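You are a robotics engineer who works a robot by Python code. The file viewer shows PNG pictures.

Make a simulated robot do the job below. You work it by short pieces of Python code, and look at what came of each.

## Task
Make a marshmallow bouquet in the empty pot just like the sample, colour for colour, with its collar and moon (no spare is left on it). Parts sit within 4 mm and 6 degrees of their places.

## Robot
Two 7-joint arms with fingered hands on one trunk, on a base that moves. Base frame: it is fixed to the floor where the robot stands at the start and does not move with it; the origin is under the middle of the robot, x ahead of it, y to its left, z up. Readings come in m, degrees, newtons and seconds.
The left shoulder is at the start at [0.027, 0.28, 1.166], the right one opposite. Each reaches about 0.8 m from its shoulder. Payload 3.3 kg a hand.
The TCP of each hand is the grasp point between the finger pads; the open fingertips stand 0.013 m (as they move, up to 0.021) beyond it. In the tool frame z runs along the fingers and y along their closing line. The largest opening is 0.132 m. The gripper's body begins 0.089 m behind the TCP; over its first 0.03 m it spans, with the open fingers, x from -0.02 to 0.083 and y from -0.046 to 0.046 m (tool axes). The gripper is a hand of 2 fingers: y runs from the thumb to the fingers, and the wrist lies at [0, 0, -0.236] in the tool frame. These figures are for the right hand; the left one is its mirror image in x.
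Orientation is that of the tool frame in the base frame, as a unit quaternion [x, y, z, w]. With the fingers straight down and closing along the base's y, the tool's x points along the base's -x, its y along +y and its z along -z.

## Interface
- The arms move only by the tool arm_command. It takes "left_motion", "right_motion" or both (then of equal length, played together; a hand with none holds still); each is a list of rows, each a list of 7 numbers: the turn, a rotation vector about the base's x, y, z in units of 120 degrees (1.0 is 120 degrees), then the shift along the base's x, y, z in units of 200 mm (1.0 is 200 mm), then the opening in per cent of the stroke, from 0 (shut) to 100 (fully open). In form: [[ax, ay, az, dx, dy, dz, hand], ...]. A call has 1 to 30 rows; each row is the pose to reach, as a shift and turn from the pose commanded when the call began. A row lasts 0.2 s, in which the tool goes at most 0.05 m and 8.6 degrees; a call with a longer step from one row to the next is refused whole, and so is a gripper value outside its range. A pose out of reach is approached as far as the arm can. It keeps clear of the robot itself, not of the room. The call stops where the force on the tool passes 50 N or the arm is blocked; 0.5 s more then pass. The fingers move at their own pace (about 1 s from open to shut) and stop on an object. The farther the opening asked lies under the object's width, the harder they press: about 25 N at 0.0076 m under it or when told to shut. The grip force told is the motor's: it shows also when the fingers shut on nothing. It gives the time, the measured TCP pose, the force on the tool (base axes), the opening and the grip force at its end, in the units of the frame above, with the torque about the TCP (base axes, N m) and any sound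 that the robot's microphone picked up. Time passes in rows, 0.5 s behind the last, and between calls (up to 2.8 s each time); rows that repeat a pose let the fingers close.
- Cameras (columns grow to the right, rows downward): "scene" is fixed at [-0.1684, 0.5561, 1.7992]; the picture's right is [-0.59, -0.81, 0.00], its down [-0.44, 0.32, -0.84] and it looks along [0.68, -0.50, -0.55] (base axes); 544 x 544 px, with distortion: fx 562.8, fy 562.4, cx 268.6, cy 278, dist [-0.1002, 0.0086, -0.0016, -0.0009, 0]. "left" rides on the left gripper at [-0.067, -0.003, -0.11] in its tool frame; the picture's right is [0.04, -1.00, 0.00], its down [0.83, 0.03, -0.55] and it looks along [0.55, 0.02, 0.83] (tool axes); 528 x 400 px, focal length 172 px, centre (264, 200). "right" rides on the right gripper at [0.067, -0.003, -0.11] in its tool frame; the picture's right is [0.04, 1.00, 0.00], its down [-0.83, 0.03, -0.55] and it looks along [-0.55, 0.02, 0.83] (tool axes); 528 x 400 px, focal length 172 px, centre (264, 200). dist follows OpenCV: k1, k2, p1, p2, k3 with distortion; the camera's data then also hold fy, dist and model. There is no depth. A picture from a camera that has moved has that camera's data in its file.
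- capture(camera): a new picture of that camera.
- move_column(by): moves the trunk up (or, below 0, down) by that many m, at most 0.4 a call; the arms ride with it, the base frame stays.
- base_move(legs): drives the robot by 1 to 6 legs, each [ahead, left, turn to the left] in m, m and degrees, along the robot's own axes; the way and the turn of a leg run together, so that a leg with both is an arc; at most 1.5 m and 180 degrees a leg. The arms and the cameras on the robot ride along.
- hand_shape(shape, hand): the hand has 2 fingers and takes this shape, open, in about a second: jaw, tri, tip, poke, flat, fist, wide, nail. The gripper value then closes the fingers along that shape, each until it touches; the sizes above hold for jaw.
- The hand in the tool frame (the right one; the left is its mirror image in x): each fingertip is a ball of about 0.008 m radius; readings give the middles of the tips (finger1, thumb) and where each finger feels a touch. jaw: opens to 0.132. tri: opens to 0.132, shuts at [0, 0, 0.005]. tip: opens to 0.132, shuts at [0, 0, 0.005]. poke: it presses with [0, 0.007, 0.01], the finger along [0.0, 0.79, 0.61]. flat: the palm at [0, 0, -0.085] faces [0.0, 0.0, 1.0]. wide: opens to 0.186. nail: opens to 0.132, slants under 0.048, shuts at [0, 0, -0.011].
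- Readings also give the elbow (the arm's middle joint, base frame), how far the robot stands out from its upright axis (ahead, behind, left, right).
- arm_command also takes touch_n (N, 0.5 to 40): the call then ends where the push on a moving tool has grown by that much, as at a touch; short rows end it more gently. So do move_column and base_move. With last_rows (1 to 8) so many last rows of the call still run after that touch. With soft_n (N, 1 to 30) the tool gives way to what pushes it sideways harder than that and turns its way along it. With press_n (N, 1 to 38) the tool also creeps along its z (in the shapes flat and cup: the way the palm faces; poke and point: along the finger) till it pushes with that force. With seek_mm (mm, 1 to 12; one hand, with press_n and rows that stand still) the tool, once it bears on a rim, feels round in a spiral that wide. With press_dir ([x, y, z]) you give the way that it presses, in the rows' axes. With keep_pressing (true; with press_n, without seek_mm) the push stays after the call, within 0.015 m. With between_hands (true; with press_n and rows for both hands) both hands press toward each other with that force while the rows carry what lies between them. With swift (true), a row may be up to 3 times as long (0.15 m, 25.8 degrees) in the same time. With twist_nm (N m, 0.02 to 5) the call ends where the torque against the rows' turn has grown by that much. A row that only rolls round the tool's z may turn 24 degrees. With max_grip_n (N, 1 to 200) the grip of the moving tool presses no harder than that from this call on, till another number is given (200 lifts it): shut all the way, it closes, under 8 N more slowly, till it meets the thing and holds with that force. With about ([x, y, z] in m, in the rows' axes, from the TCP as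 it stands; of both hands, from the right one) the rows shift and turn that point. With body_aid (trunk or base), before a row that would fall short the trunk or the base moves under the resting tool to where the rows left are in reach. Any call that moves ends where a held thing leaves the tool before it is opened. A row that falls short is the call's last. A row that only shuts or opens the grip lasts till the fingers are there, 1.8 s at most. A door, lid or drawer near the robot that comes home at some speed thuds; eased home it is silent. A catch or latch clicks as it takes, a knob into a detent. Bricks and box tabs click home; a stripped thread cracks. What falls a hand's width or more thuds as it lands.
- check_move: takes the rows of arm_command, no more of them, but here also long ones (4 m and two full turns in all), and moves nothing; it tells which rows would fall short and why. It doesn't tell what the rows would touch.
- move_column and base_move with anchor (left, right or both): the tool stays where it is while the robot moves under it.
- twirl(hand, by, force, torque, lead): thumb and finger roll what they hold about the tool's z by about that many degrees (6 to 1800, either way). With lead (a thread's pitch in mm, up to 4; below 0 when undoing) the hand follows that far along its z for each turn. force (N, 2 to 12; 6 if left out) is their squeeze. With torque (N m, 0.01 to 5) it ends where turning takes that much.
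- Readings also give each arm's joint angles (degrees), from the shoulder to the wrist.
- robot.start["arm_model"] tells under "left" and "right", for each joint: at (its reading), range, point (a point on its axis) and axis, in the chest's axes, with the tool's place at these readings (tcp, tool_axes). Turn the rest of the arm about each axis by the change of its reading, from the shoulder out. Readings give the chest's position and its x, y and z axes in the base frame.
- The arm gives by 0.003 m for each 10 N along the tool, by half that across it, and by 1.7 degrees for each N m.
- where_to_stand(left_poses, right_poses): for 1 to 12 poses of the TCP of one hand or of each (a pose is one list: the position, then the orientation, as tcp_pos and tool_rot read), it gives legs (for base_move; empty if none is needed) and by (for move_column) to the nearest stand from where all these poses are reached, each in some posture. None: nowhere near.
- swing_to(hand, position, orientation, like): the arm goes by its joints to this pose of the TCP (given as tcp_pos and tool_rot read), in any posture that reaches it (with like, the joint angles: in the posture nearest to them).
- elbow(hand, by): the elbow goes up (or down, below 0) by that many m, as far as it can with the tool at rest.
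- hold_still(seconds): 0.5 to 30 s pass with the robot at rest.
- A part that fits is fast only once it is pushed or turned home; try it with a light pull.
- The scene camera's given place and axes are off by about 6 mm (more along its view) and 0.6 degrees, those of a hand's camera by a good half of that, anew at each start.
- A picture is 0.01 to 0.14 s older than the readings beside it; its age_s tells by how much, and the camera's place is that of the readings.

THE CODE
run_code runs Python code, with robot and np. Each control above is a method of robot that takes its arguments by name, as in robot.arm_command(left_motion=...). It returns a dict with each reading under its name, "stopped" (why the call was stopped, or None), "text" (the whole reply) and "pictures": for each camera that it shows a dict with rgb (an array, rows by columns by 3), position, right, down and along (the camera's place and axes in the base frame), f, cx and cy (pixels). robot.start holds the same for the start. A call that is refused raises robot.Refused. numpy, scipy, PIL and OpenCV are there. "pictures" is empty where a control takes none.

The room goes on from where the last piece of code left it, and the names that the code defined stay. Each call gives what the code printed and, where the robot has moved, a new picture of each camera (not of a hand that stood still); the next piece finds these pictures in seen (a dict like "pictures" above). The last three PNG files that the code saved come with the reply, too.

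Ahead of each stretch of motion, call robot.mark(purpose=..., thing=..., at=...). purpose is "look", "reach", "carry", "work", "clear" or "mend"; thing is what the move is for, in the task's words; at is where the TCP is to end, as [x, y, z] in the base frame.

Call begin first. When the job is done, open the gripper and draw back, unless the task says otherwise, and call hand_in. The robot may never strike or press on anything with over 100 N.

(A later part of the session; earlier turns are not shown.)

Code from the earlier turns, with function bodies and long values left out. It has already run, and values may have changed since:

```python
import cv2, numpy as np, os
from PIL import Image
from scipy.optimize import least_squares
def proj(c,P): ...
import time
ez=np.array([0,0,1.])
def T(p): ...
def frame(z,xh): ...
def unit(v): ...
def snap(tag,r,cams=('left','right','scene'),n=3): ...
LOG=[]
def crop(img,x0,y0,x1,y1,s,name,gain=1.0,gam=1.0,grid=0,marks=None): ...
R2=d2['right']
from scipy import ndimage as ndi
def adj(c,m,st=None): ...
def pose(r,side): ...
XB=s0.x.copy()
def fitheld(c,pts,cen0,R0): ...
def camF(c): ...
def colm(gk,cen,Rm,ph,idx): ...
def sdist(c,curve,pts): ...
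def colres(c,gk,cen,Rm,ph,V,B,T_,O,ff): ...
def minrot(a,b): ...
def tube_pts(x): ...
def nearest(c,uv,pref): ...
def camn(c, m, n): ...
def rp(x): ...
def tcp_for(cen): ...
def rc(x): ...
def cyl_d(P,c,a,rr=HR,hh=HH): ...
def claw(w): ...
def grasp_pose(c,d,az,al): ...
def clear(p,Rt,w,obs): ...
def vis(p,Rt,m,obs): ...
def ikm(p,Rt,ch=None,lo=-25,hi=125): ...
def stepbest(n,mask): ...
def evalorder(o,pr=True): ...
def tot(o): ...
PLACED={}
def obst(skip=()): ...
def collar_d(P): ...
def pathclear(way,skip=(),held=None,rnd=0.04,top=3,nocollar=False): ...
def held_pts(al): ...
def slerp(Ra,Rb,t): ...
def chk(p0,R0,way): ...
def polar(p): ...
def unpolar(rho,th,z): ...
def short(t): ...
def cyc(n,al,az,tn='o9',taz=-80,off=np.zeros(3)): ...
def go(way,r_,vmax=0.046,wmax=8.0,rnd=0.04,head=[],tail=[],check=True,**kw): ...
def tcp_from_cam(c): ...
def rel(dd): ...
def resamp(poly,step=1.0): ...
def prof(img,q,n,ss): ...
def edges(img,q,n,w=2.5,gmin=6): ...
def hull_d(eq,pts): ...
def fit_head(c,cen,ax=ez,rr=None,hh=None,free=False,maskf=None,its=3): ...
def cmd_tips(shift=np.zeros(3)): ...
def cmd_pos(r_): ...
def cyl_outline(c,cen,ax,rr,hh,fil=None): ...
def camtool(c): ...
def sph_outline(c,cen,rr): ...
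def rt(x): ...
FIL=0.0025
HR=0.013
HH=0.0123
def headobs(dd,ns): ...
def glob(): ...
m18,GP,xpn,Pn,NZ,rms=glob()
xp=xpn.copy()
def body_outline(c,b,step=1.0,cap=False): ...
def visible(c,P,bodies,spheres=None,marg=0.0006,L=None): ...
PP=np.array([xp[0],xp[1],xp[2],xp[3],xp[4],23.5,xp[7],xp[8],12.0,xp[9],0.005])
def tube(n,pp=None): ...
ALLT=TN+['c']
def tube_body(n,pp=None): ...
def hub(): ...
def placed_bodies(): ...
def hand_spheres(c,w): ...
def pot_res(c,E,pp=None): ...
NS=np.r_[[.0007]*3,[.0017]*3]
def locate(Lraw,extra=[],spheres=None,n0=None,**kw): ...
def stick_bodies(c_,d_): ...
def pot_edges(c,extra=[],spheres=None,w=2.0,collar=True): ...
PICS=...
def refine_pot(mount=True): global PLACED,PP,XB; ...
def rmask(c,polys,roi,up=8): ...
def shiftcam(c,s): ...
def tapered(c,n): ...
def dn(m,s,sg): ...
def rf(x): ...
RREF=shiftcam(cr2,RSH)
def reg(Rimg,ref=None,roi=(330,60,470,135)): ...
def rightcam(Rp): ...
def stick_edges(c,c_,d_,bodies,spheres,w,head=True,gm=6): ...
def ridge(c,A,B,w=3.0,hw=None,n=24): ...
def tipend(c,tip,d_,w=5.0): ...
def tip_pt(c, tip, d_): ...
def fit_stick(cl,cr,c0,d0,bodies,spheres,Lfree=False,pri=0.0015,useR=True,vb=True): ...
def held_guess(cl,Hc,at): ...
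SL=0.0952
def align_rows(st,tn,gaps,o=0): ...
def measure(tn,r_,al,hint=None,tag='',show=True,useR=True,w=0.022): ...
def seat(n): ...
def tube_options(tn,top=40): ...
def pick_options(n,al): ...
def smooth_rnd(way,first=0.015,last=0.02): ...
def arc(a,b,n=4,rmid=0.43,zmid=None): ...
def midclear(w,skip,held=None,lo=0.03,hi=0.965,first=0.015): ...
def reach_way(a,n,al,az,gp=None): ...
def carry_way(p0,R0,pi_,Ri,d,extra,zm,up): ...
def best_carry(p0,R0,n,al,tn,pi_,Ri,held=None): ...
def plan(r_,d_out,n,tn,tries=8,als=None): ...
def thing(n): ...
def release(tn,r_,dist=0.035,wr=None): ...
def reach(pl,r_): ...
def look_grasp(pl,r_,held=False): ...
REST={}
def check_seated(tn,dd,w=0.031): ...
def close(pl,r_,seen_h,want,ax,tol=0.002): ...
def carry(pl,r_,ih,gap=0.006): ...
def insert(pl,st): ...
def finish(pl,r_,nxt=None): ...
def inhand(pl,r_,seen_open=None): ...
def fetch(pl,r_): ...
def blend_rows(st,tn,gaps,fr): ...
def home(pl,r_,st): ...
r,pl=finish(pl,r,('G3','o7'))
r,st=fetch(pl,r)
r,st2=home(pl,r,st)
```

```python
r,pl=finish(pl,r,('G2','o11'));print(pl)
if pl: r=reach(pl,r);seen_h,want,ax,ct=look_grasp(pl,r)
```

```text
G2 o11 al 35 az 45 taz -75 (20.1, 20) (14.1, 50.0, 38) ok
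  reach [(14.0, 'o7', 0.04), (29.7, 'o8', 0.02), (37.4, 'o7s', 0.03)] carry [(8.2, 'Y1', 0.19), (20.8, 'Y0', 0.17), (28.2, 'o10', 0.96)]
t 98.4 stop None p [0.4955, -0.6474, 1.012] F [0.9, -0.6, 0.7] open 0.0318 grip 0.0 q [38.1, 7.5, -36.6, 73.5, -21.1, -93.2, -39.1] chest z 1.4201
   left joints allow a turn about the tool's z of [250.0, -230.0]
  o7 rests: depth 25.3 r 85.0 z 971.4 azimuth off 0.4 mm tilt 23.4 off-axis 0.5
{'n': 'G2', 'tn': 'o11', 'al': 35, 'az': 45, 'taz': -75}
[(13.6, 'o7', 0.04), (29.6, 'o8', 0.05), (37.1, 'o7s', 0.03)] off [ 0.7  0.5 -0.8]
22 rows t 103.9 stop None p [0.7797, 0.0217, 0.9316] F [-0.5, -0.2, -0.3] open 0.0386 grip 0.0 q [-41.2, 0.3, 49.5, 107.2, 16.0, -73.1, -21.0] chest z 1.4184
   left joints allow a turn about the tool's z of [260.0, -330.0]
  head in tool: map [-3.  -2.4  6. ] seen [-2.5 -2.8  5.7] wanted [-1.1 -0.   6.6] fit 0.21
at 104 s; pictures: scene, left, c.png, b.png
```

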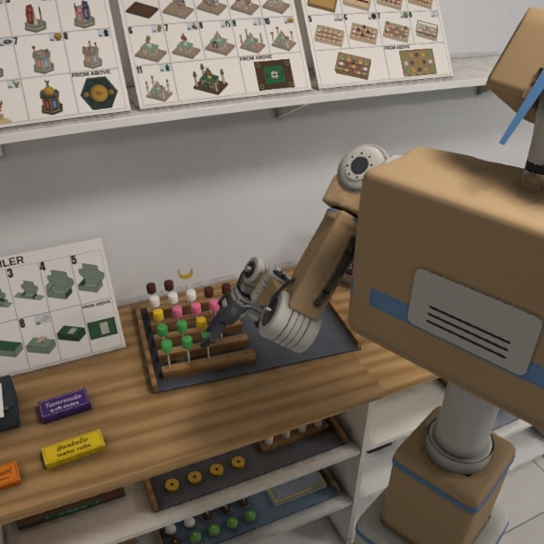

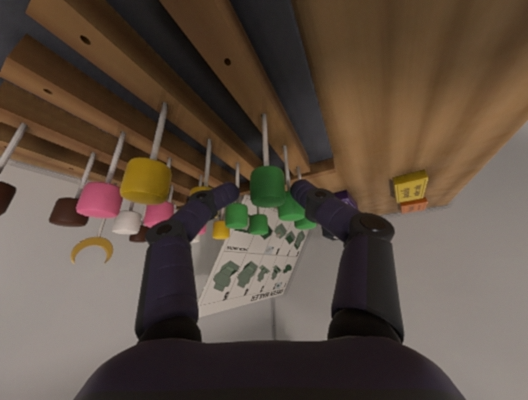

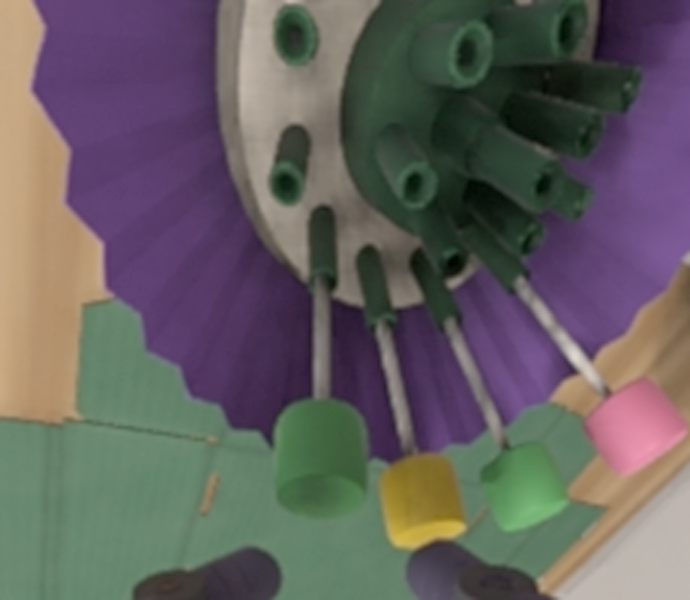

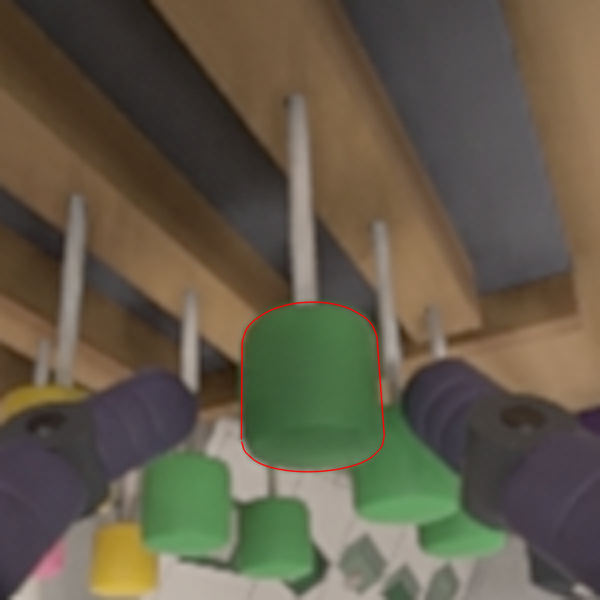

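```python
def carry_way(p0,R0,pi_,Ri,d,ex,zm,up):
    extra,drho=ex;c=(pi_+0.02*d+up*ez,Ri,0);rho,th=polar(p0);b2=(p0+(0.05+extra)*ez,R0,0)
    if extra>0.03: return [(p0,R0,0),b2]+arc(b2,c,zmid=zm)+[c,(pi_,Ri,0)]
    v=(unpolar(max(rho+drho,0.335),th-np.degrees(0.075/rho),p0[2]+0.085+extra),slerp(R0,Ri,0.13),0)
    return [(p0,R0,0),b2,v]+arc(v,c,n=3,zmid=zm)+[c,(pi_,Ri,0)]
def best_carry(p0,R0,n,al,tn,pi_,Ri,held=None):
    d=tube(tn)[1];held=held_pts(al) if held is None else held;best=None
    for ex in ((0,0.005),(0,-0.022),(0.02,0.005),(0.02,-0.022),(0.045,0),(0.075,0)):
        pc=midclear(carry_way(p0,R0,pi_,Ri,d,ex,1.08,0.02),(n,tn),held,lo=0.05,hi=0.5)
        if best is None or pc[0][0]>best[1]+1: best=(ex,pc[0][0])
        if pc[0][0]>13: break
    ex=best[0];best=None
    for zm,up in ((1.07,0.014),(1.09,0.03),(1.11,0.045),(1.125,0.06),(1.14,0.08)):
        w=carry_way(p0,R0,pi_,Ri,d,ex,zm,up);pc=midclear(w,(n,tn),held,lo=0.5)
        if best is None or pc[0][0]>best[1][0][0]+1: best=(w,pc)
        if pc[0][0]>10: break
    return best[0],midclear(best[0],(n,tn),held,lo=0.05)+[ex]
p0,R0=pose(r,'left');m,d=tube('o11');pi_,Ri=grasp_pose(m+(SL+0.013)*d,d,pl['taz'],pl['al']);w,pc=best_carry(p0,R0,'G2',35,'o11',pi_,Ri);c=chk(p0,R0,w[1:]+[(pi_-0.04*d,Ri,0)]);print(pc,c)
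if c.startswith('every') and pc[0][0]>11: r,st=fetch(pl,r)
```

```text
[(22.9, 'Y1', 0.17), (28.0, 'o10', 0.96), (29.5, 'G1', 0.05), (0, -0.022)] every row is in reach
  corrected [-1.4 -2.8 -1. ]
t 105.5 stop None p [0.775, 0.0215, 0.931] F [-0.2, 0.1, 0.3] open 0.0228 grip 7.6 q [-41.7, -0.1, 49.2, 107.7, 16.2, -73.1, -20.9] chest z 1.4184
   left_touch [[-0.0002, 0.0124, 0.0048], [0.0002, -0.0129, 0.0052]]
   left joints allow a turn about the tool's z of [250.0, -330.0]
  head in tool: map [-1.2  0.8  7.4] seen [ 0.1 -0.5  7.5] wanted [-1.1 -0.   6.6] fit 0.21
  in hand [-0.6 -0.5  6.3] [ 0.575 -0.026 -0.818]
[(26.6, 'Y1', 0.18), (29.8, 'o10', 0.96), (30.5, 'G1', 0.05), (0, -0.022)] off [ 0.4 -0.8 -1.1]
21 rows t 110.2 stop None p [0.6604, -0.5925, 1.0116] F [-0.8, 0.1, -0.2] open 0.0222 grip 8.0 q [35.8, -6.4, 54.3, 81.2, -12.6, -93.6, -117.5] chest z 1.4188
   left_touch [[-0.0001, 0.0117, 0.0052], [0.0008, -0.0122, 0.0047]]
   left joints allow a turn about the tool's z of [180.0, -360.0]
   line n 24 res -0.09+-0.32 tip (-0.06, 37)
   line n 24 res -0.03+-0.11 tip (-0.5, 28)
  pot edges 749 med 0.44 n [-0.7  0.7  1.1  0.9  1.7 -1.9] 
  head [-0.4 -0.3  7. ] axis [ 0.58  -0.024 -0.814] gap 11.3 lat(side,fore) [-1.8 -1.4] angle 0.7
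at 110 s; pictures: scene, left, b.png, a.png
```

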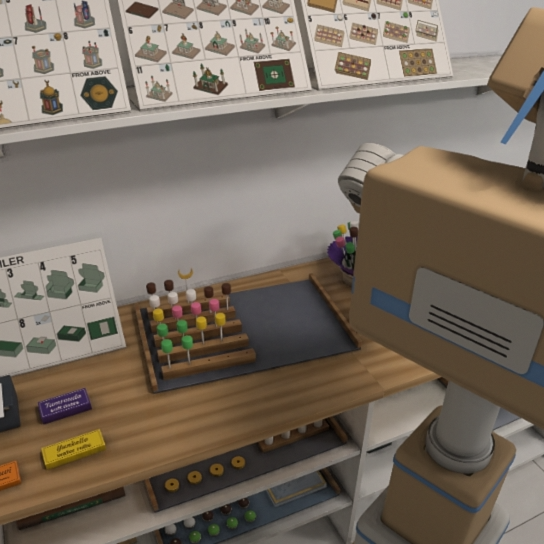

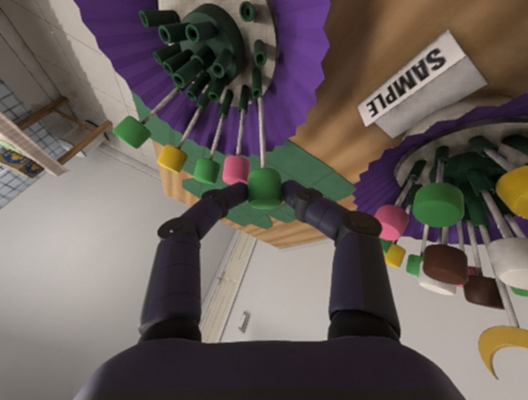

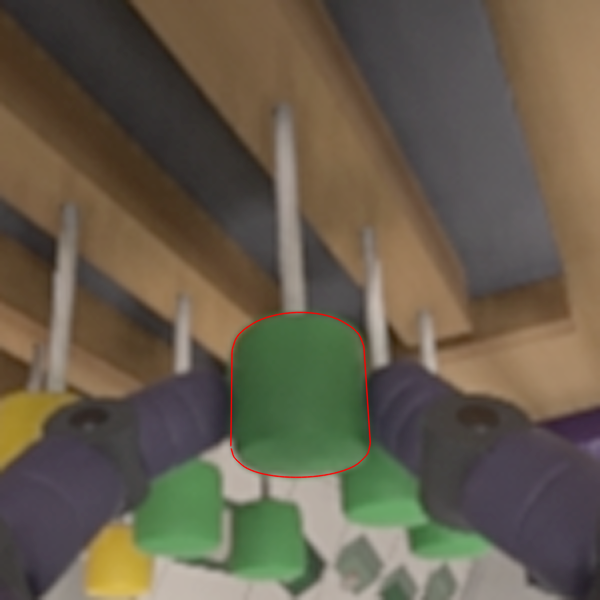

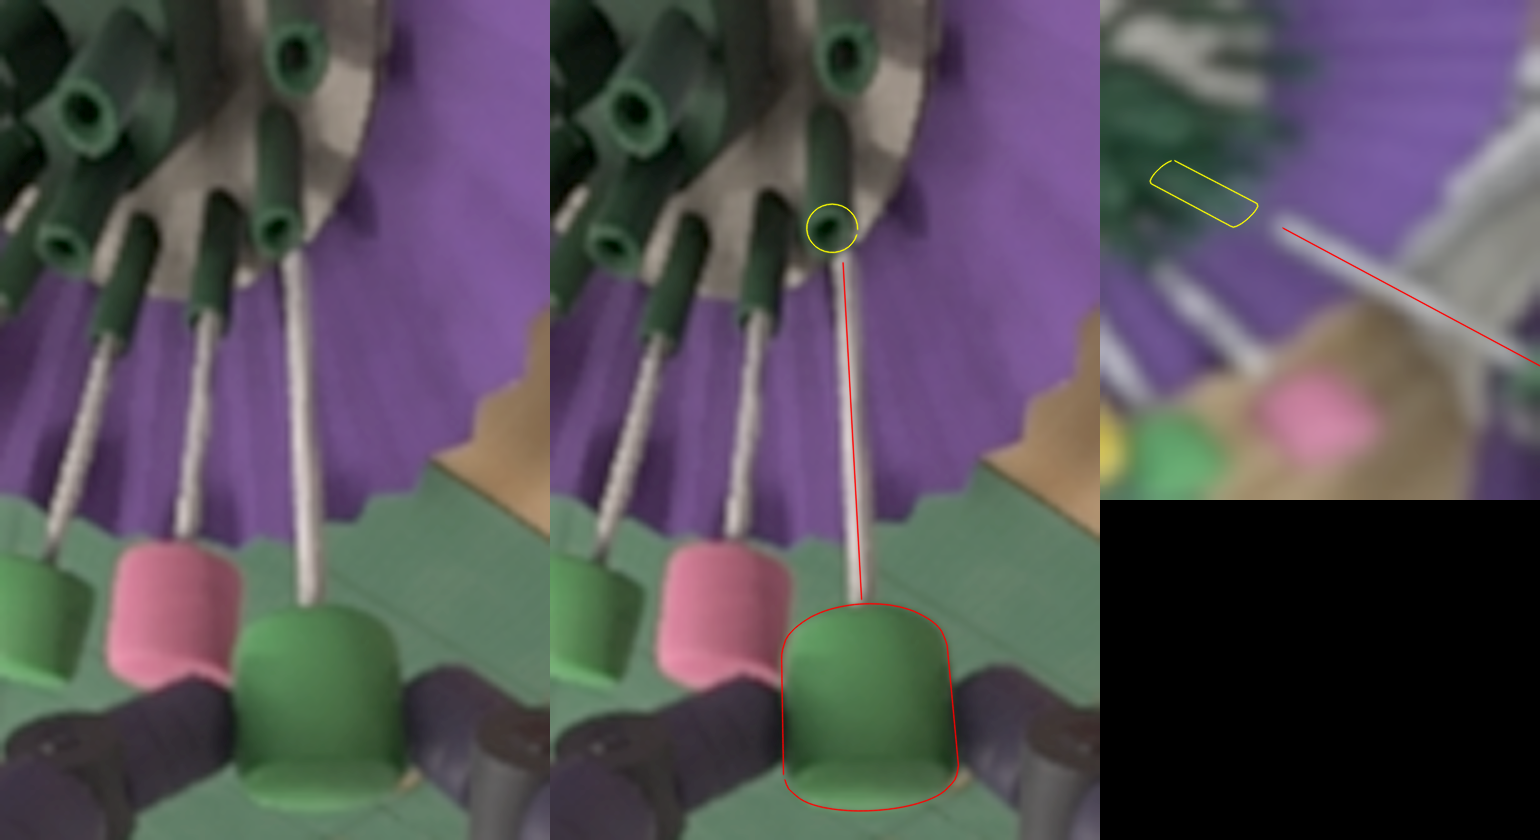

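```python
r,st2=home(pl,r,st)
```

```text
11 rows stopped in row 11 (lef [0.5, -0.5, 0.7] [0.6417, -0.5923, 0.9786]
   line n 17 res -0.04+-0.22 tip None
   line n 16 res 0.07+-0.08 tip None
  pot edges 753 med 0.41 n [ 0.4 -0.4  0.4 -0.7  0.3  1. ] 
  head [-0.1 -0.5  6.8] axis [ 0.588 -0.019 -0.809] gap -23.9 lat(side,fore) [1.  0.1] angle 1.1
  cmd-true before [1.3 0.8 1.6] after [-1.  -0.4  0.8]
at 113 s; pictures: scene, left, a.png
```

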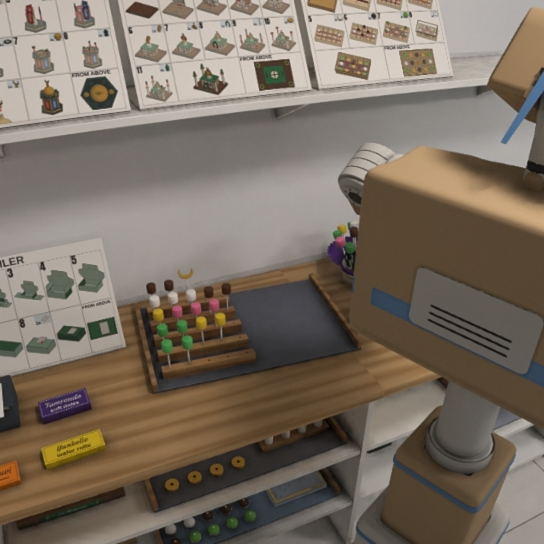

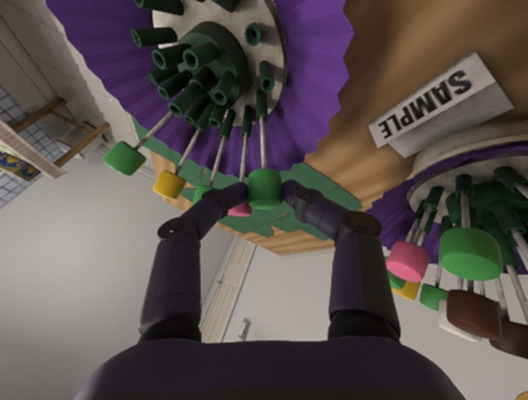

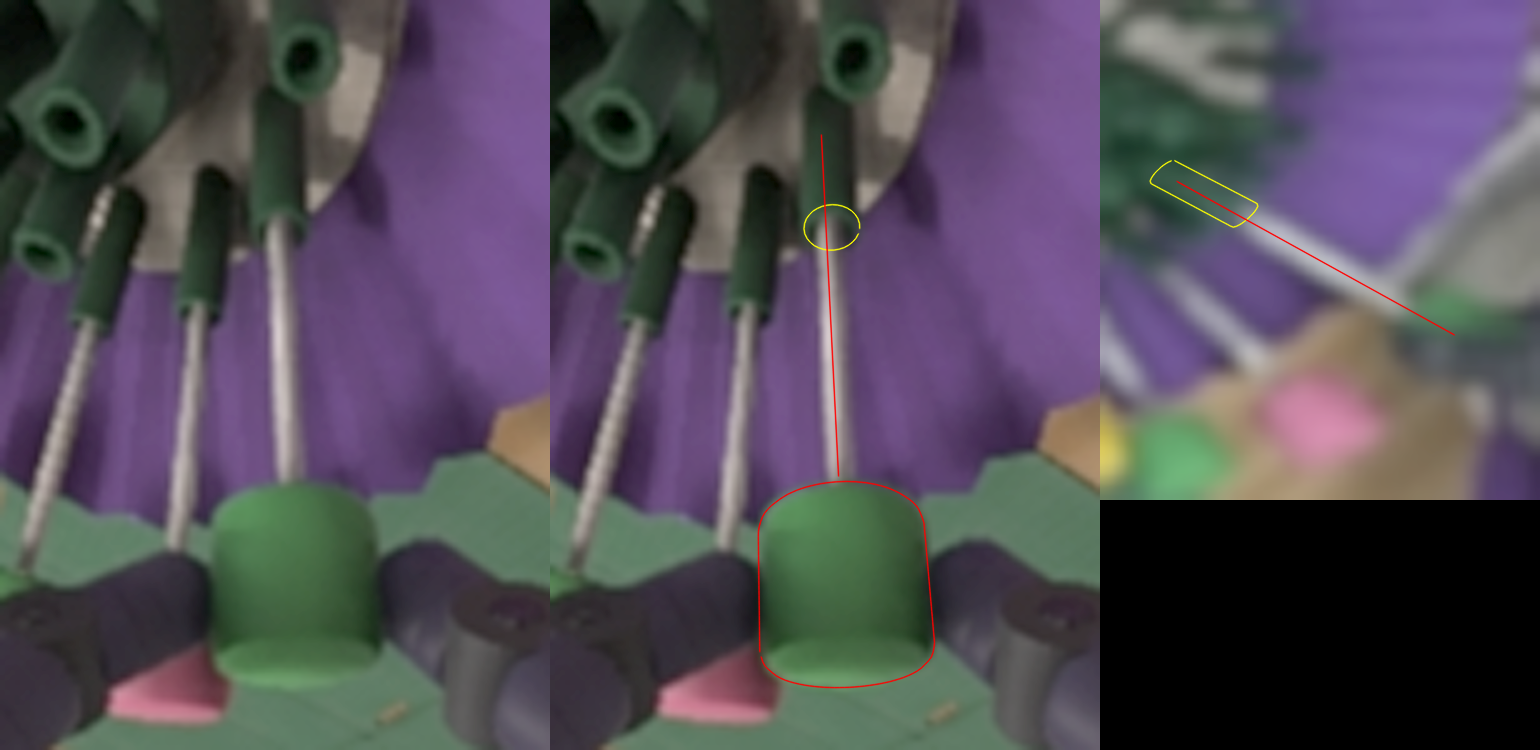

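```python
PP=np.r_[PP[:11],0.035]
def pot_res(c,E,pp=None):
    pp=PP if pp is None else pp;Ps=[]
    for n,loc,nn,e in E:
        m,d=tube(n,pp);Ft=frame(d,np.array([-d[1]+1e-6,d[0],0]));rr=pp[10]+pp[11]*np.minimum(0,loc[:,2]+0.002);Ps.append(m+np.c_[loc[:,:2]*rr[:,None],loc[:,2]]@Ft.T)
    return ((proj(c,np.vstack(Ps))-np.vstack([x[3] for x in E]))*np.vstack([x[2] for x in E])).sum(1)
def refine_pot(sel):
    global PP,PLACED,XB
    keep=PLACED
    for p in sel:
        PLACED=p['pl'];p['n'],p['E']=locate(p['L'],p['ex'],p['sp'],p.get('n'),collar=p['collar'])
    PLACED=keep;m0=m18[6:12];K=18
    def rf(x):
        o=[np.arcsinh(pot_res(camn(p['L'],x[12:18],x[K+6*j:K+6+6*j]),p['E'],x[:12])/0.35)*0.45 for j,p in enumerate(sel)]
        return np.r_[np.concatenate(o),(x[12:18]-m0)/np.r_[[.0006]*3,[.0025]*3],x[K:]/np.tile(NS,len(sel))]
    x0=np.r_[PP,XB[6:12],np.concatenate([p['n'] for p in sel])];sc=np.full(len(x0),1e-3);sc[[2,5,8]]=0.3;sc[11]=0.01
    from scipy.sparse import lil_matrix
    ns=[sum(len(e[3]) for e in p['E']) for p in sel];J=lil_matrix((sum(ns)+6+6*len(sel),len(x0)),dtype=int);J[:sum(ns)+6,:K]=1;i=0
    for j,n_ in enumerate(ns): J[i:i+n_,K+6*j:K+6+6*j]=1;i+=n_;J[sum(ns)+6+6*j:sum(ns)+12+6*j,K+6*j:K+6+6*j]=1
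    from scipy.optimize._numdiff import approx_derivative
    x=x0
    for it in range(6):
        f0=rf(x);Jd=approx_derivative(rf,x,abs_step=sc*1e-2,sparsity=J,f0=f0).toarray()*sc;x=x-np.linalg.solve(Jd.T@Jd+1e-3*np.eye(len(x)),Jd.T@f0)*sc*(1.0 if it<3 else 0.7)
    PP=x[:12].copy();XB[6:12]=x[12:18]
    for j,p in enumerate(sel): p['n']=x[K+6*j:K+6+6*j].copy()
    print(PP,XB[6:12],np.median(np.abs(rf(x))))
PP0=PP.copy();XB0=XB.copy();t0=time.time();print(len(PICS));refine_pot(PICS);refine_pot(PICS);print(time.time()-t0,PP0)
```

```text
17
[ 0.5595 -0.5779 18.7757  0.0558  0.908  22.5477  0.026   0.931  11.076   0.9516  0.0051 -0.0008] [-0.0006 -0.0014  0.0025 -0.0025  0.0016  0.0004] 0.3999148246170466
[ 0.5596 -0.5779 18.8023  0.0558  0.908  22.4776  0.026   0.9309 10.9493  0.9516  0.0051  0.0005] [-0.0004 -0.0014  0.0024 -0.0027  0.0014 -0.0003] 0.39102726660214865
85.9368155002594 [ 0.5598 -0.5773 18.7549  0.0558  0.9079 23.      0.026   0.9308 11.5     0.9511  0.0051  0.035 ]
at 113 s; pictures: none, as the robot has not moved
```

```python
RREF=shiftcam(RREF,proj(RREF,[PP0[0],PP0[1],0.9])[0]-proj(RREF,[PP[0],PP[1],0.9])[0]);SEAT=0.0702;xp[:2]=PP[:2]
PLACED={k:seat(k) for k in PLACED}
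r,pl=finish(pl,r,('P2','o6'));print(pl)
if pl: r=reach(pl,r);seen_h,want,ax,ct=look_grasp(pl,r)
```

```text
P2 o6 al 35 az 15 taz -80 (10.7, 34) (20.5, 50.0, 21) ok
  reach [(19.5, 'o11', 0.02), (25.5, 'P1', 0.94), (35.0, 'sample', 0.1)] carry [(19.6, 'B1', 0.14), (21.4, 'o11', 0.78), (22.8, 'tc', 0.88), (0, 0.005)]
t 114.9 stop None p [0.6569, -0.5935, 1.0119] F [0.3, -0.6, 0.3] open 0.031 grip 0.0 q [35.7, -6.6, 53.9, 81.2, -13.4, -93.2, -116.3] chest z 1.4188
   left joints allow a turn about the tool's z of [180.0, -360.0]
  o11 rests: depth 24.1 r 84.6 z 973.0 azimuth off -2.4 mm tilt 24.1 off-axis 1.9
{'n': 'P2', 'tn': 'o6', 'al': 35, 'az': 15, 'taz': -80}
[(20.8, 'o11', 0.02), (23.5, 'P1', 0.95), (34.3, 'sample', 0.09)] off [ 1.   1.6 -0.2]
16 rows t 118.7 stop None p [0.8863, -0.0671, 0.9311] F [-0.4, 1.0, 0.1] open 0.0375 grip 0.0 q [-3.4, 0.8, 82.0, 95.1, 8.8, -60.9, -85.8] chest z 1.4197
   left joints allow a turn about the tool's z of [220.0, -360.0]
  head in tool: map [-1.4 -0.6  5.8] seen [-0.4 -0.5  7.9] wanted [-1.1  0.   6.6] fit 0.17
at 119 s; pictures: scene, left, c.png, b.png
```

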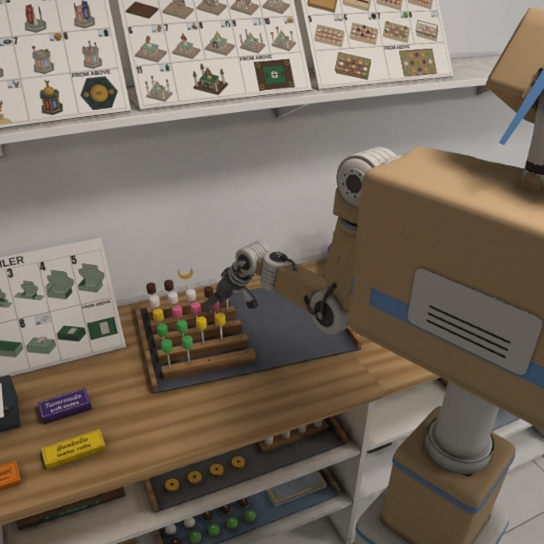

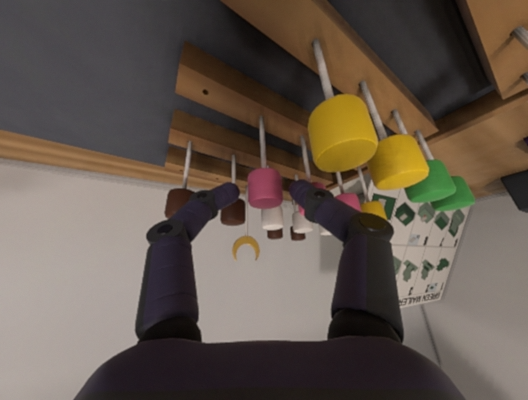

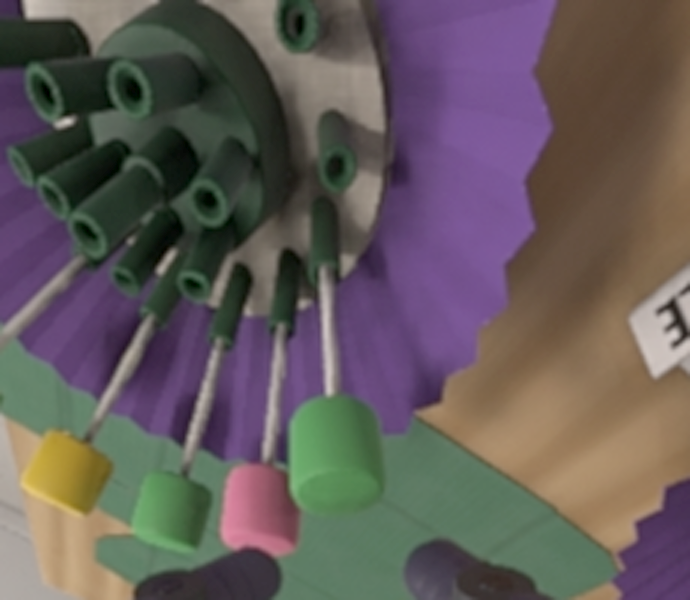

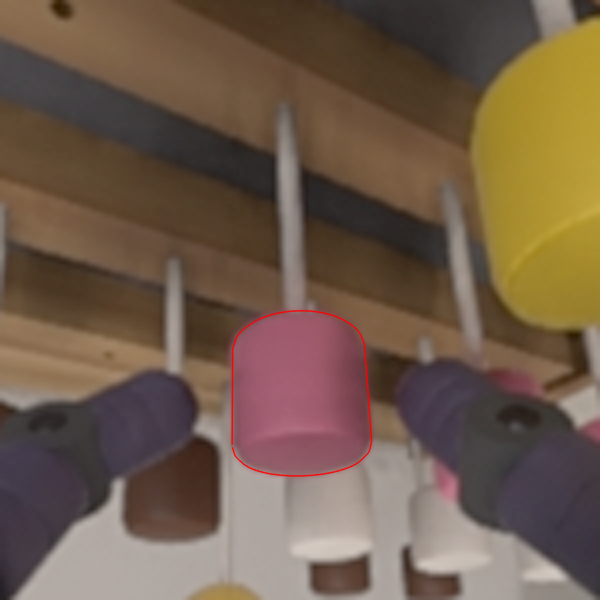

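```python
r,st=fetch(pl,r)
```

```text
t 119.8 stop None p [0.8863, -0.0674, 0.931] F [-0.6, 0.1, -0.1] open 0.0238 grip 8.0 q [-3.4, 0.8, 82.0, 95.1, 8.8, -60.9, -85.8] chest z 1.4197
   left_mean force [0.09, 0.4, 0.03]
   left_touch [[-0.0002, 0.0121, 0.0048], [0.0007, -0.0139, 0.0035]]
   right_mean force [0.21, -0.08, 0.13]
   left joints allow a turn about the tool's z of [220.0, -360.0]
  head in tool: map [-1.1 -0.8  5.7] seen [ 0.1 -0.3  8.3] wanted [-1.1  0.   6.6] fit 0.17
  in hand [-0.4 -0.3  7.6] [ 0.574 -0.021 -0.818]
[(11.0, 'tc', 0.89), (17.9, 'o11', 0.79), (18.3, 'B1', 0.15), (0, 0.005)] off [ 1.5 -0.9 -1.6]
22 rows t 125.3 stop None p [0.4644, -0.6046, 1.0143] F [1.1, -0.1, -0.5] open 0.023 grip 7.8 q [34.3, 17.9, -58.6, 93.9, -6.8, -95.1, -38.0] chest z 1.4189
   left_touch [[-0.0005, 0.0134, 0.0048], [0.0008, -0.0136, 0.0042]]
   left joints allow a turn about the tool's z of [190.0, -270.0]
   line n 23 res -0.01+-0.28 tip (-0.23, 29)
   line n 12 res -0.72+-0.16 tip (1.3, 16)
  pot edges 630 med 0.36 n [ 0.7 -0.  -1.6 -0.8  0.4  0.1] 
  head [ 0.2 -0.   6.6] axis [ 0.606 -0.01  -0.796] gap 14.0 lat(side,fore) [-0.1 -3.9] angle 2.2
at 125 s; pictures: scene, left, b.png, a.png
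```

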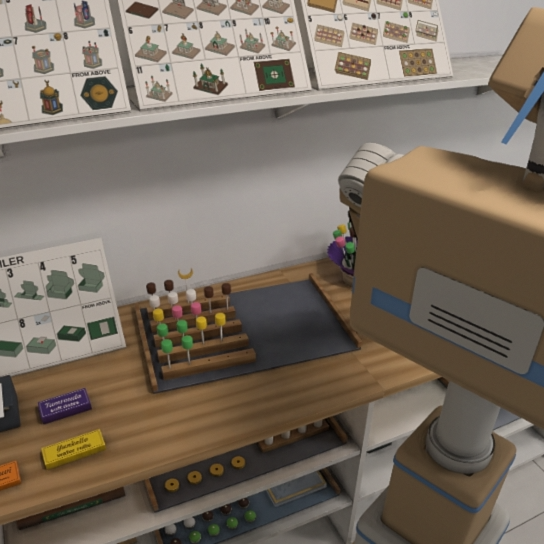

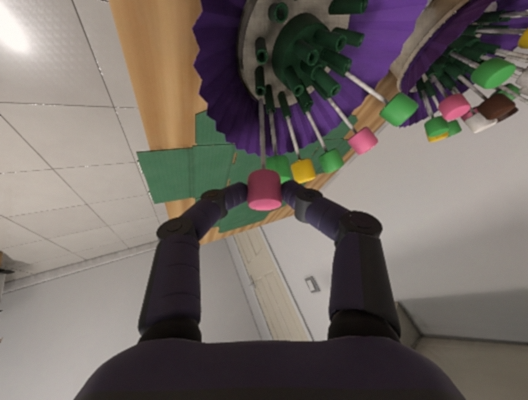

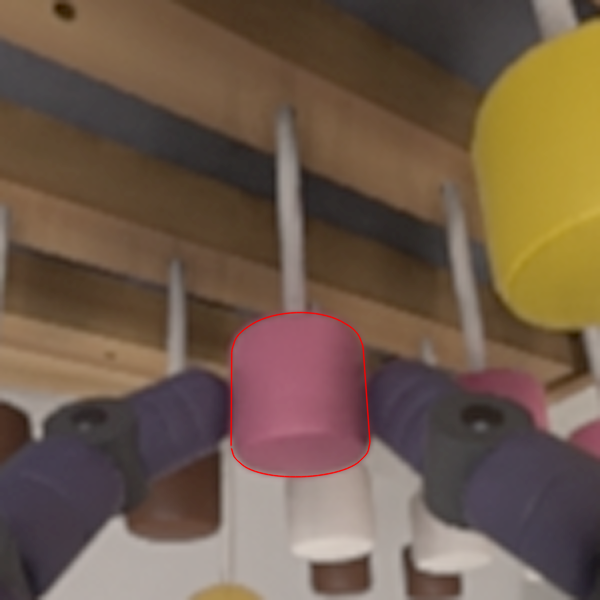

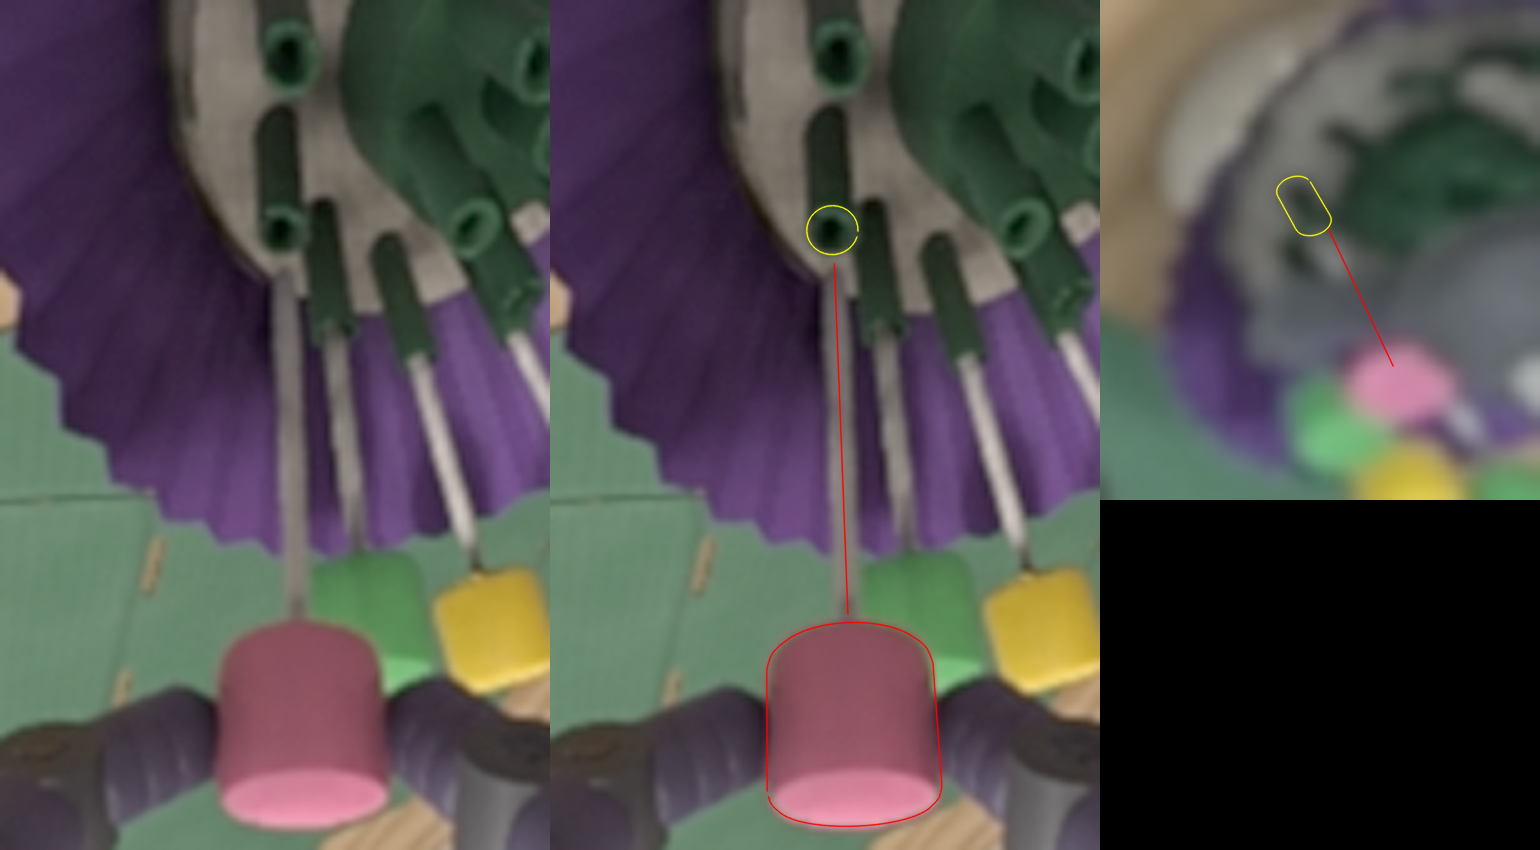

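```python
cl=st['cl'];u=proj(cl,tube('o6')[0])[0].astype(int)
at0=np.array([0.574,-0.012,-0.8187]);c0,d0_,Rw,pw=held_guess(cl,np.array([-0.0003,-0.0001,0.0070]),-at0)
crop(cl['rgb'],u[0]-20,u[1]-12,u[0]+20,u[1]+28,20,'a.png',gam=0.6,gain=1.3,grid=5,marks=[(proj(cl,tip_pt(cl,st['c']-SL*st['d'],st['d'])),(255,0,0)),(proj(cl,tip_pt(cl,c0-SL*d0_,d0_)),(0,255,255))])
m,d=tube('o6');tip=c0-SL*d0_;print('prior: gap',(tip-m)@d,frame(d,Rw[:,1]).T@(tip-m))
q=proj(cl,[tip_pt(cl,tip,d0_),tip+0.01*d0_]);t=unit(q[0]-q[1]);ss=np.arange(-6,6.1,1.0);print(q[0],t);print(np.c_[ss,prof(cl['rgb'],q[:1],t[None],ss)[0]].round())
```

```text
prior: gap 0.013305926201305378 [-0.     -0.0003  0.0133]
[260.366   98.1626] [-0.0399 -0.9992]
[[-6. 69. 64. 64.]
 [-5. 65. 59. 60.]
 [-4. 63. 57. 59.]
 [-3. 61. 55. 57.]
 [-2. 57. 51. 52.]
 [-1. 56. 50. 48.]
 [ 0. 68. 60. 56.]
 [ 1. 84. 78. 70.]
 [ 2. 80. 79. 67.]
 [ 3. 51. 55. 44.]
 [ 4. 20. 27. 18.]
 [ 5.  7. 16.  8.]
 [ 6.  2.  9.  3.]]
at 125 s; pictures: a.png
```

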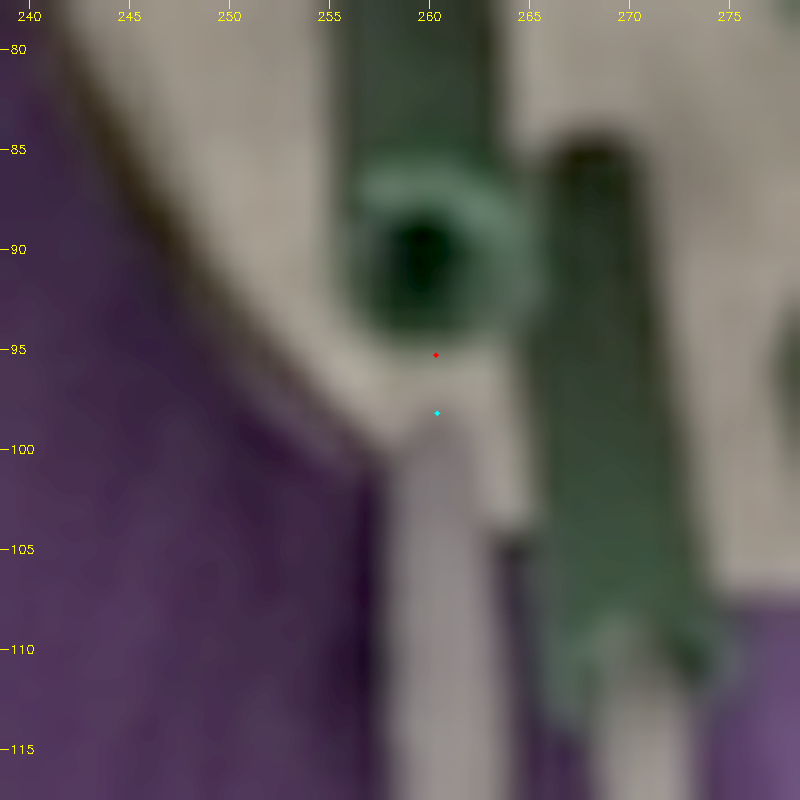

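```python
def tipend(c,tip,d_,w=5.0):
    q=proj(c,[tip_pt(c,tip,d_),tip+0.01*d_]);t=unit(q[0]-q[1]);ss=np.arange(-w-2,w+2.01,0.1);nn=np.array([t[1],-t[0]])
    v=prof(c['rgb'],q[:1]+np.array([-.5,0,.5])[:,None]*nn,np.tile(t,(3,1)),ss).mean(0);g_=np.linalg.norm(np.gradient(ndi.gaussian_filter1d(v,3,axis=0),axis=0),axis=1)*10/1.6
    pk=[j for j in range(1,len(ss)-1) if g_[j]>=g_[j-1] and g_[j]>g_[j+1] and g_[j]>7 and abs(ss[j])<w]
    if not pk: return q[0],t,0
    j=pk[0];return q[0]+ss[j]*t,t,g_[j]     # first clear edge when walking down the stick
def fit_stick(cl,cr,c0,d0,bodies,spheres,pri=0.0013,useR=True,vb=True,dpri=0.013,hand=None):
    F0=frame(d0,[1,0.1,0.05]);x=np.r_[c0,0,0]
    def st(x): return x[:3],unit(d0+x[3]*F0[:,0]+x[4]*F0[:,1])
    for it,w in enumerate((4.0,2.5,1.5)):
        c_,d_=st(x);D=[];he=stick_edges(cl,c_,d_,bodies,spheres,min(w,3))[0]
        for c,sg in ((cl,0.25),(cr,0.4)):
            if c is None or (c is cr and not useR): continue
            sp=hand if c is cr else None
            P,e,nn,sc=ridge(c,c_-0.028*d_,c_-(SL-0.007)*d_,w=w if c is cl else min(w,1.5));k=(sc>(6 if c is cl else 7))&visible(c,P,bodies,sp,marg=0.001 if c is cl else 0.004)
            s=(c_-P)@d_;te=None
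            if it>0 and c is cl and visible(c,np.array([c_-SL*d_]),bodies,None,marg=0.0003)[0]: te=tipend(c,c_-SL*d_,d_,w=3.0 if it==1 else 2.0)
            if c is cr and k.sum()<8: k[:]=False
            D.append((c,s[k],nn[k],e[k],sg,te))
        def rf(x):
            c_,d_=st(x);Ft=frame(d_,[1,0.1,0.05]);o=[np.arcsinh(((proj(cl,c_+he[1]@Ft.T)-he[3])*he[2]).sum(1)/0.3)*0.25]
            for c,s,nn,e,sg,te in D:
                if len(s): o.append(np.arcsinh(((proj(c,c_-s[:,None]*d_)-e)*nn).sum(1)/sg)*(0.5 if c is cl else 0.25))
                if te is not None and te[2]>0: o.append([1.5*np.arcsinh((proj(c,tip_pt(c,c_-SL*d_,d_))[0]-te[0])@te[1]/0.5)])
            o+=[(c_-c0)/pri,x[3:5]/dpri];return np.concatenate(o)
        q=least_squares(rf,x,x_scale=[1e-3]*3+[1e-2]*2);x=q.x
    c_,d_=st(x)
    if vb:
        for c,s,nn,e,sg,te in D:
            rr=((proj(c,c_-s[:,None]*d_)-e)*nn).sum(1) if len(s) else np.zeros(1);print('   line n',len(s),'res %.2f+-%.2f'%(np.median(rr),rr.std()),'tip',None if te is None else (round(float((proj(c,tip_pt(c,c_-SL*d_,d_))[0]-te[0])@te[1]),2),round(te[2])),end=';')
        print()
    return c_,d_,SL,D,he
def full_hand(L,w):
    p,Rt=tcp_from_cam(L);C=np.vstack([claw(w),[[x,0,z,.04] for z in (-.12,-.16,-.2,-.24) for x in (0,-0.03)],[[-.067,0,-.11,.025]]]);C[:,3]+=0.004;return np.c_[p+C[:,:3]@Rt.T,C[:,3]]
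def measure(tn,r_,al,hint=None,tag='',show=True,useR=True,w=0.022,dd=None):
    dd=dd or snap('%s %s'%(tag,tn),r_,cams=('left','right'));L=dd['left'];cl0=adj(L,XB[6:12]);Hc,at0=hint['Hc'],-hint['ax']
    c0,d0_,_,_=held_guess(cl0,Hc,at0);sp=hand_spheres(L,w);ex=stick_bodies(c0,d0_);ex[1]=(ex[1][0],ex[1][1],0.005,ex[1][3]+0.003,0)
    n,E=locate(L,ex,sp);cl=camn(L,XB[6:12],n);cr=shiftcam(RREF,[-0.05,0.04]);cr['rgb']=dd['right']['rgb']
    c0,d0_,Rw,pw=held_guess(cl,Hc,at0);bodies=[tube_body(k) for k in ALLT]+placed_bodies()
    c_,d_,Lx,D,he=fit_stick(cl,cr,c0,d0_,bodies,sp,useR=useR,hand=full_hand(L,w))
    m,d=tube(tn);tip=c_-SL*d_;lat=(tip-m)-d*((tip-m)@d);Ft=frame(d,Rw[:,1]);tp0=c0-SL*d0_
    st=dict(c=c_,d=d_,pw=pw,Rw=Rw,Hc=Rw.T@(c_-pw),ax=Rw.T@d_,gap=(tip-m)@d,lat=lat,cl=cl,cr=cr,pic=dict(L=L,ex=ex,sp=sp,collar=True,pl=dict(PLACED),n=n))
    print('  pot edges',sum(len(e[3]) for e in E),'med %.2f'%np.median(np.abs(pot_res(cl,E))),'n',(n*1000).round(1),'\n  head',(st['Hc']*1000).round(1),'axis',st['ax'].round(3),'gap %.1f'%(st['gap']*1000),'lat(side,fore)',((Ft.T@lat)[:2]*1000).round(1),'prior',(Ft.T@(tp0-m)*1000).round(1),'angle %.1f'%np.degrees(np.arccos(min(1,d@d_))))
    if show:
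        u=proj(cl,m)[0];x0=int(np.clip(u[0]-45,0,438));y0=int(np.clip(u[1]-35,0,250));y1=int(min(400,max(y0+125,215)));s=5
        mk=[(body_outline(cl,tube_body(tn),cap=True)[1],(255,255,0),'l'),(proj(cl,tip_pt(cl,tip,d_)),(255,0,0)),(proj(cl,[c_-0.02*d_,tip+0.01*d_]),(255,0,0),'l'),(body_outline(cl,(c_,d_,HR,HH,FIL))[1],(255,0,0),'l')]
        A=crop(L['rgb'],x0,y0,x0+90,y1,s,None,gam=0.65);B=crop(L['rgb'],x0,y0,x0+90,y1,s,None,gam=0.65,marks=mk)
        u=proj(cr,m+0.03*d)[0].astype(int);C=crop(cr['rgb'],u[0]-22,u[1]-25,u[0]+22,u[1]+25,8,None,gam=0.7,marks=[(body_outline(cr,tube_body(tn),step=.3)[1],(255,255,0),'l'),(proj(cr,[c_,tip]),(255,0,0),'l')])
        C=np.vstack([C,np.zeros((A.shape[0]-C.shape[0],C.shape[1],3),np.uint8)]);Image.fromarray(np.hstack([A,B,C])).save('a.png')
    return st
def check_seated(tn,dd,w=0.031):
    L=dd['left'];sp=hand_spheres(L,w);n,E=locate(L,[],sp);cl=camn(L,XB[6:12],n);cr=shiftcam(RREF,[-0.05,0.04]);cr['rgb']=dd['right']['rgb']
    keep=PLACED.pop(tn);bodies=[tube_body(k) for k in ALLT]+placed_bodies();PLACED[tn]=keep
    c_,d_,Lx,D,he=fit_stick(cl,cr,*seat(tn),bodies,sp,pri=0.003,vb=False,dpri=0.04,hand=full_hand(L,w));m,d=tube(tn);q=c_-[PP[0],PP[1],0]
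    print('  %s rests: depth %.1f r %.1f z %.1f azimuth off %.1f mm tilt %.1f off-axis %.1f'%(tn,(SL-(c_-m)@d)*1000,np.hypot(*q[:2])*1000,q[2]*1000,(c_-m)@np.cross(ez,unit(d*[1,1,0]))*1000,np.degrees(np.arccos(d_[2])),np.degrees(np.arccos(d_@d))))
    REST[tn]=(c_,d_);PICS.append(dict(L=L,ex=[],sp=sp,collar=True,pl=dict(PLACED),n=n))
st=measure('o6',r,35,dict(Hc=np.array([-0.0004,-0.0003,0.0076]),ax=unit(np.array([0.574,-0.021,-0.818]))),dd=LOG[-1])
```

```text
line n 23 res 0.01+-0.11 tip (-0.1, 17);   line n 0 res 0.00+-0.00 tip None;
  pot edges 629 med 0.36 n [ 0.7 -0.  -1.6 -0.8  0.4  0.1] 
  head [ 0.3 -0.1  6.9] axis [ 0.583 -0.012 -0.813] gap 13.8 lat(side,fore) [-0.  -0.9] prior [ 0.6 -0.1 12.8] angle 0.6
at 125 s; pictures: a.png
```

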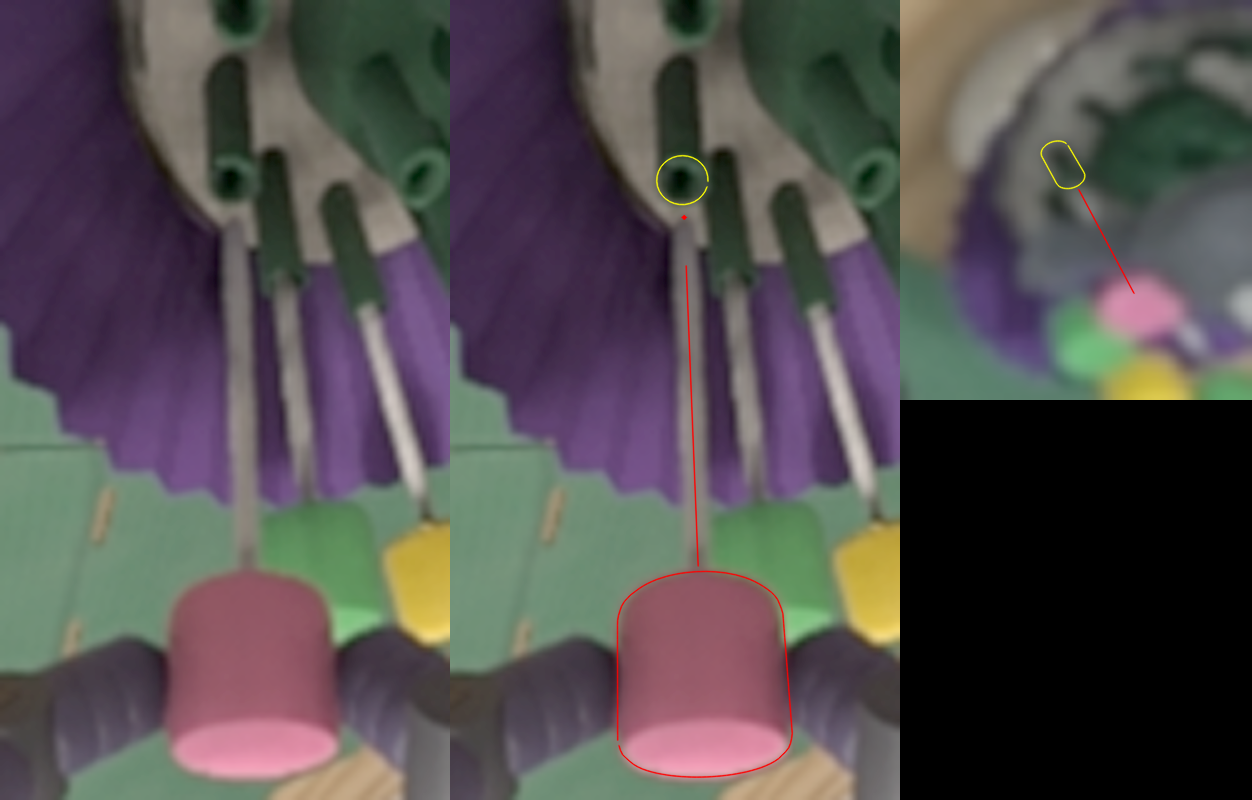

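```python
r,st2=home(pl,r,st)
```

```text
11 rows stopped in row 11 (lef [0.8, -0.7, 0.8] [0.4774, -0.6007, 0.9779]
   line n 16 res 0.04+-0.26 tip None;   line n 0 res 0.00+-0.00 tip None;
  pot edges 707 med 0.30 n [ 1.2 -0.5 -1.3 -1.9  0.5  0.7] 
  head [0.2 0.6 6.6] axis [ 0.581 -0.001 -0.814] gap -24.1 lat(side,fore) [-0.2  0.5] prior [  0.1   0.6 -24.3] angle 1.0
  cmd-true before [-0.5  0.5  0.5] after [-0.  -1.  -0.9]
at 128 s; pictures: scene, left, a.png
```

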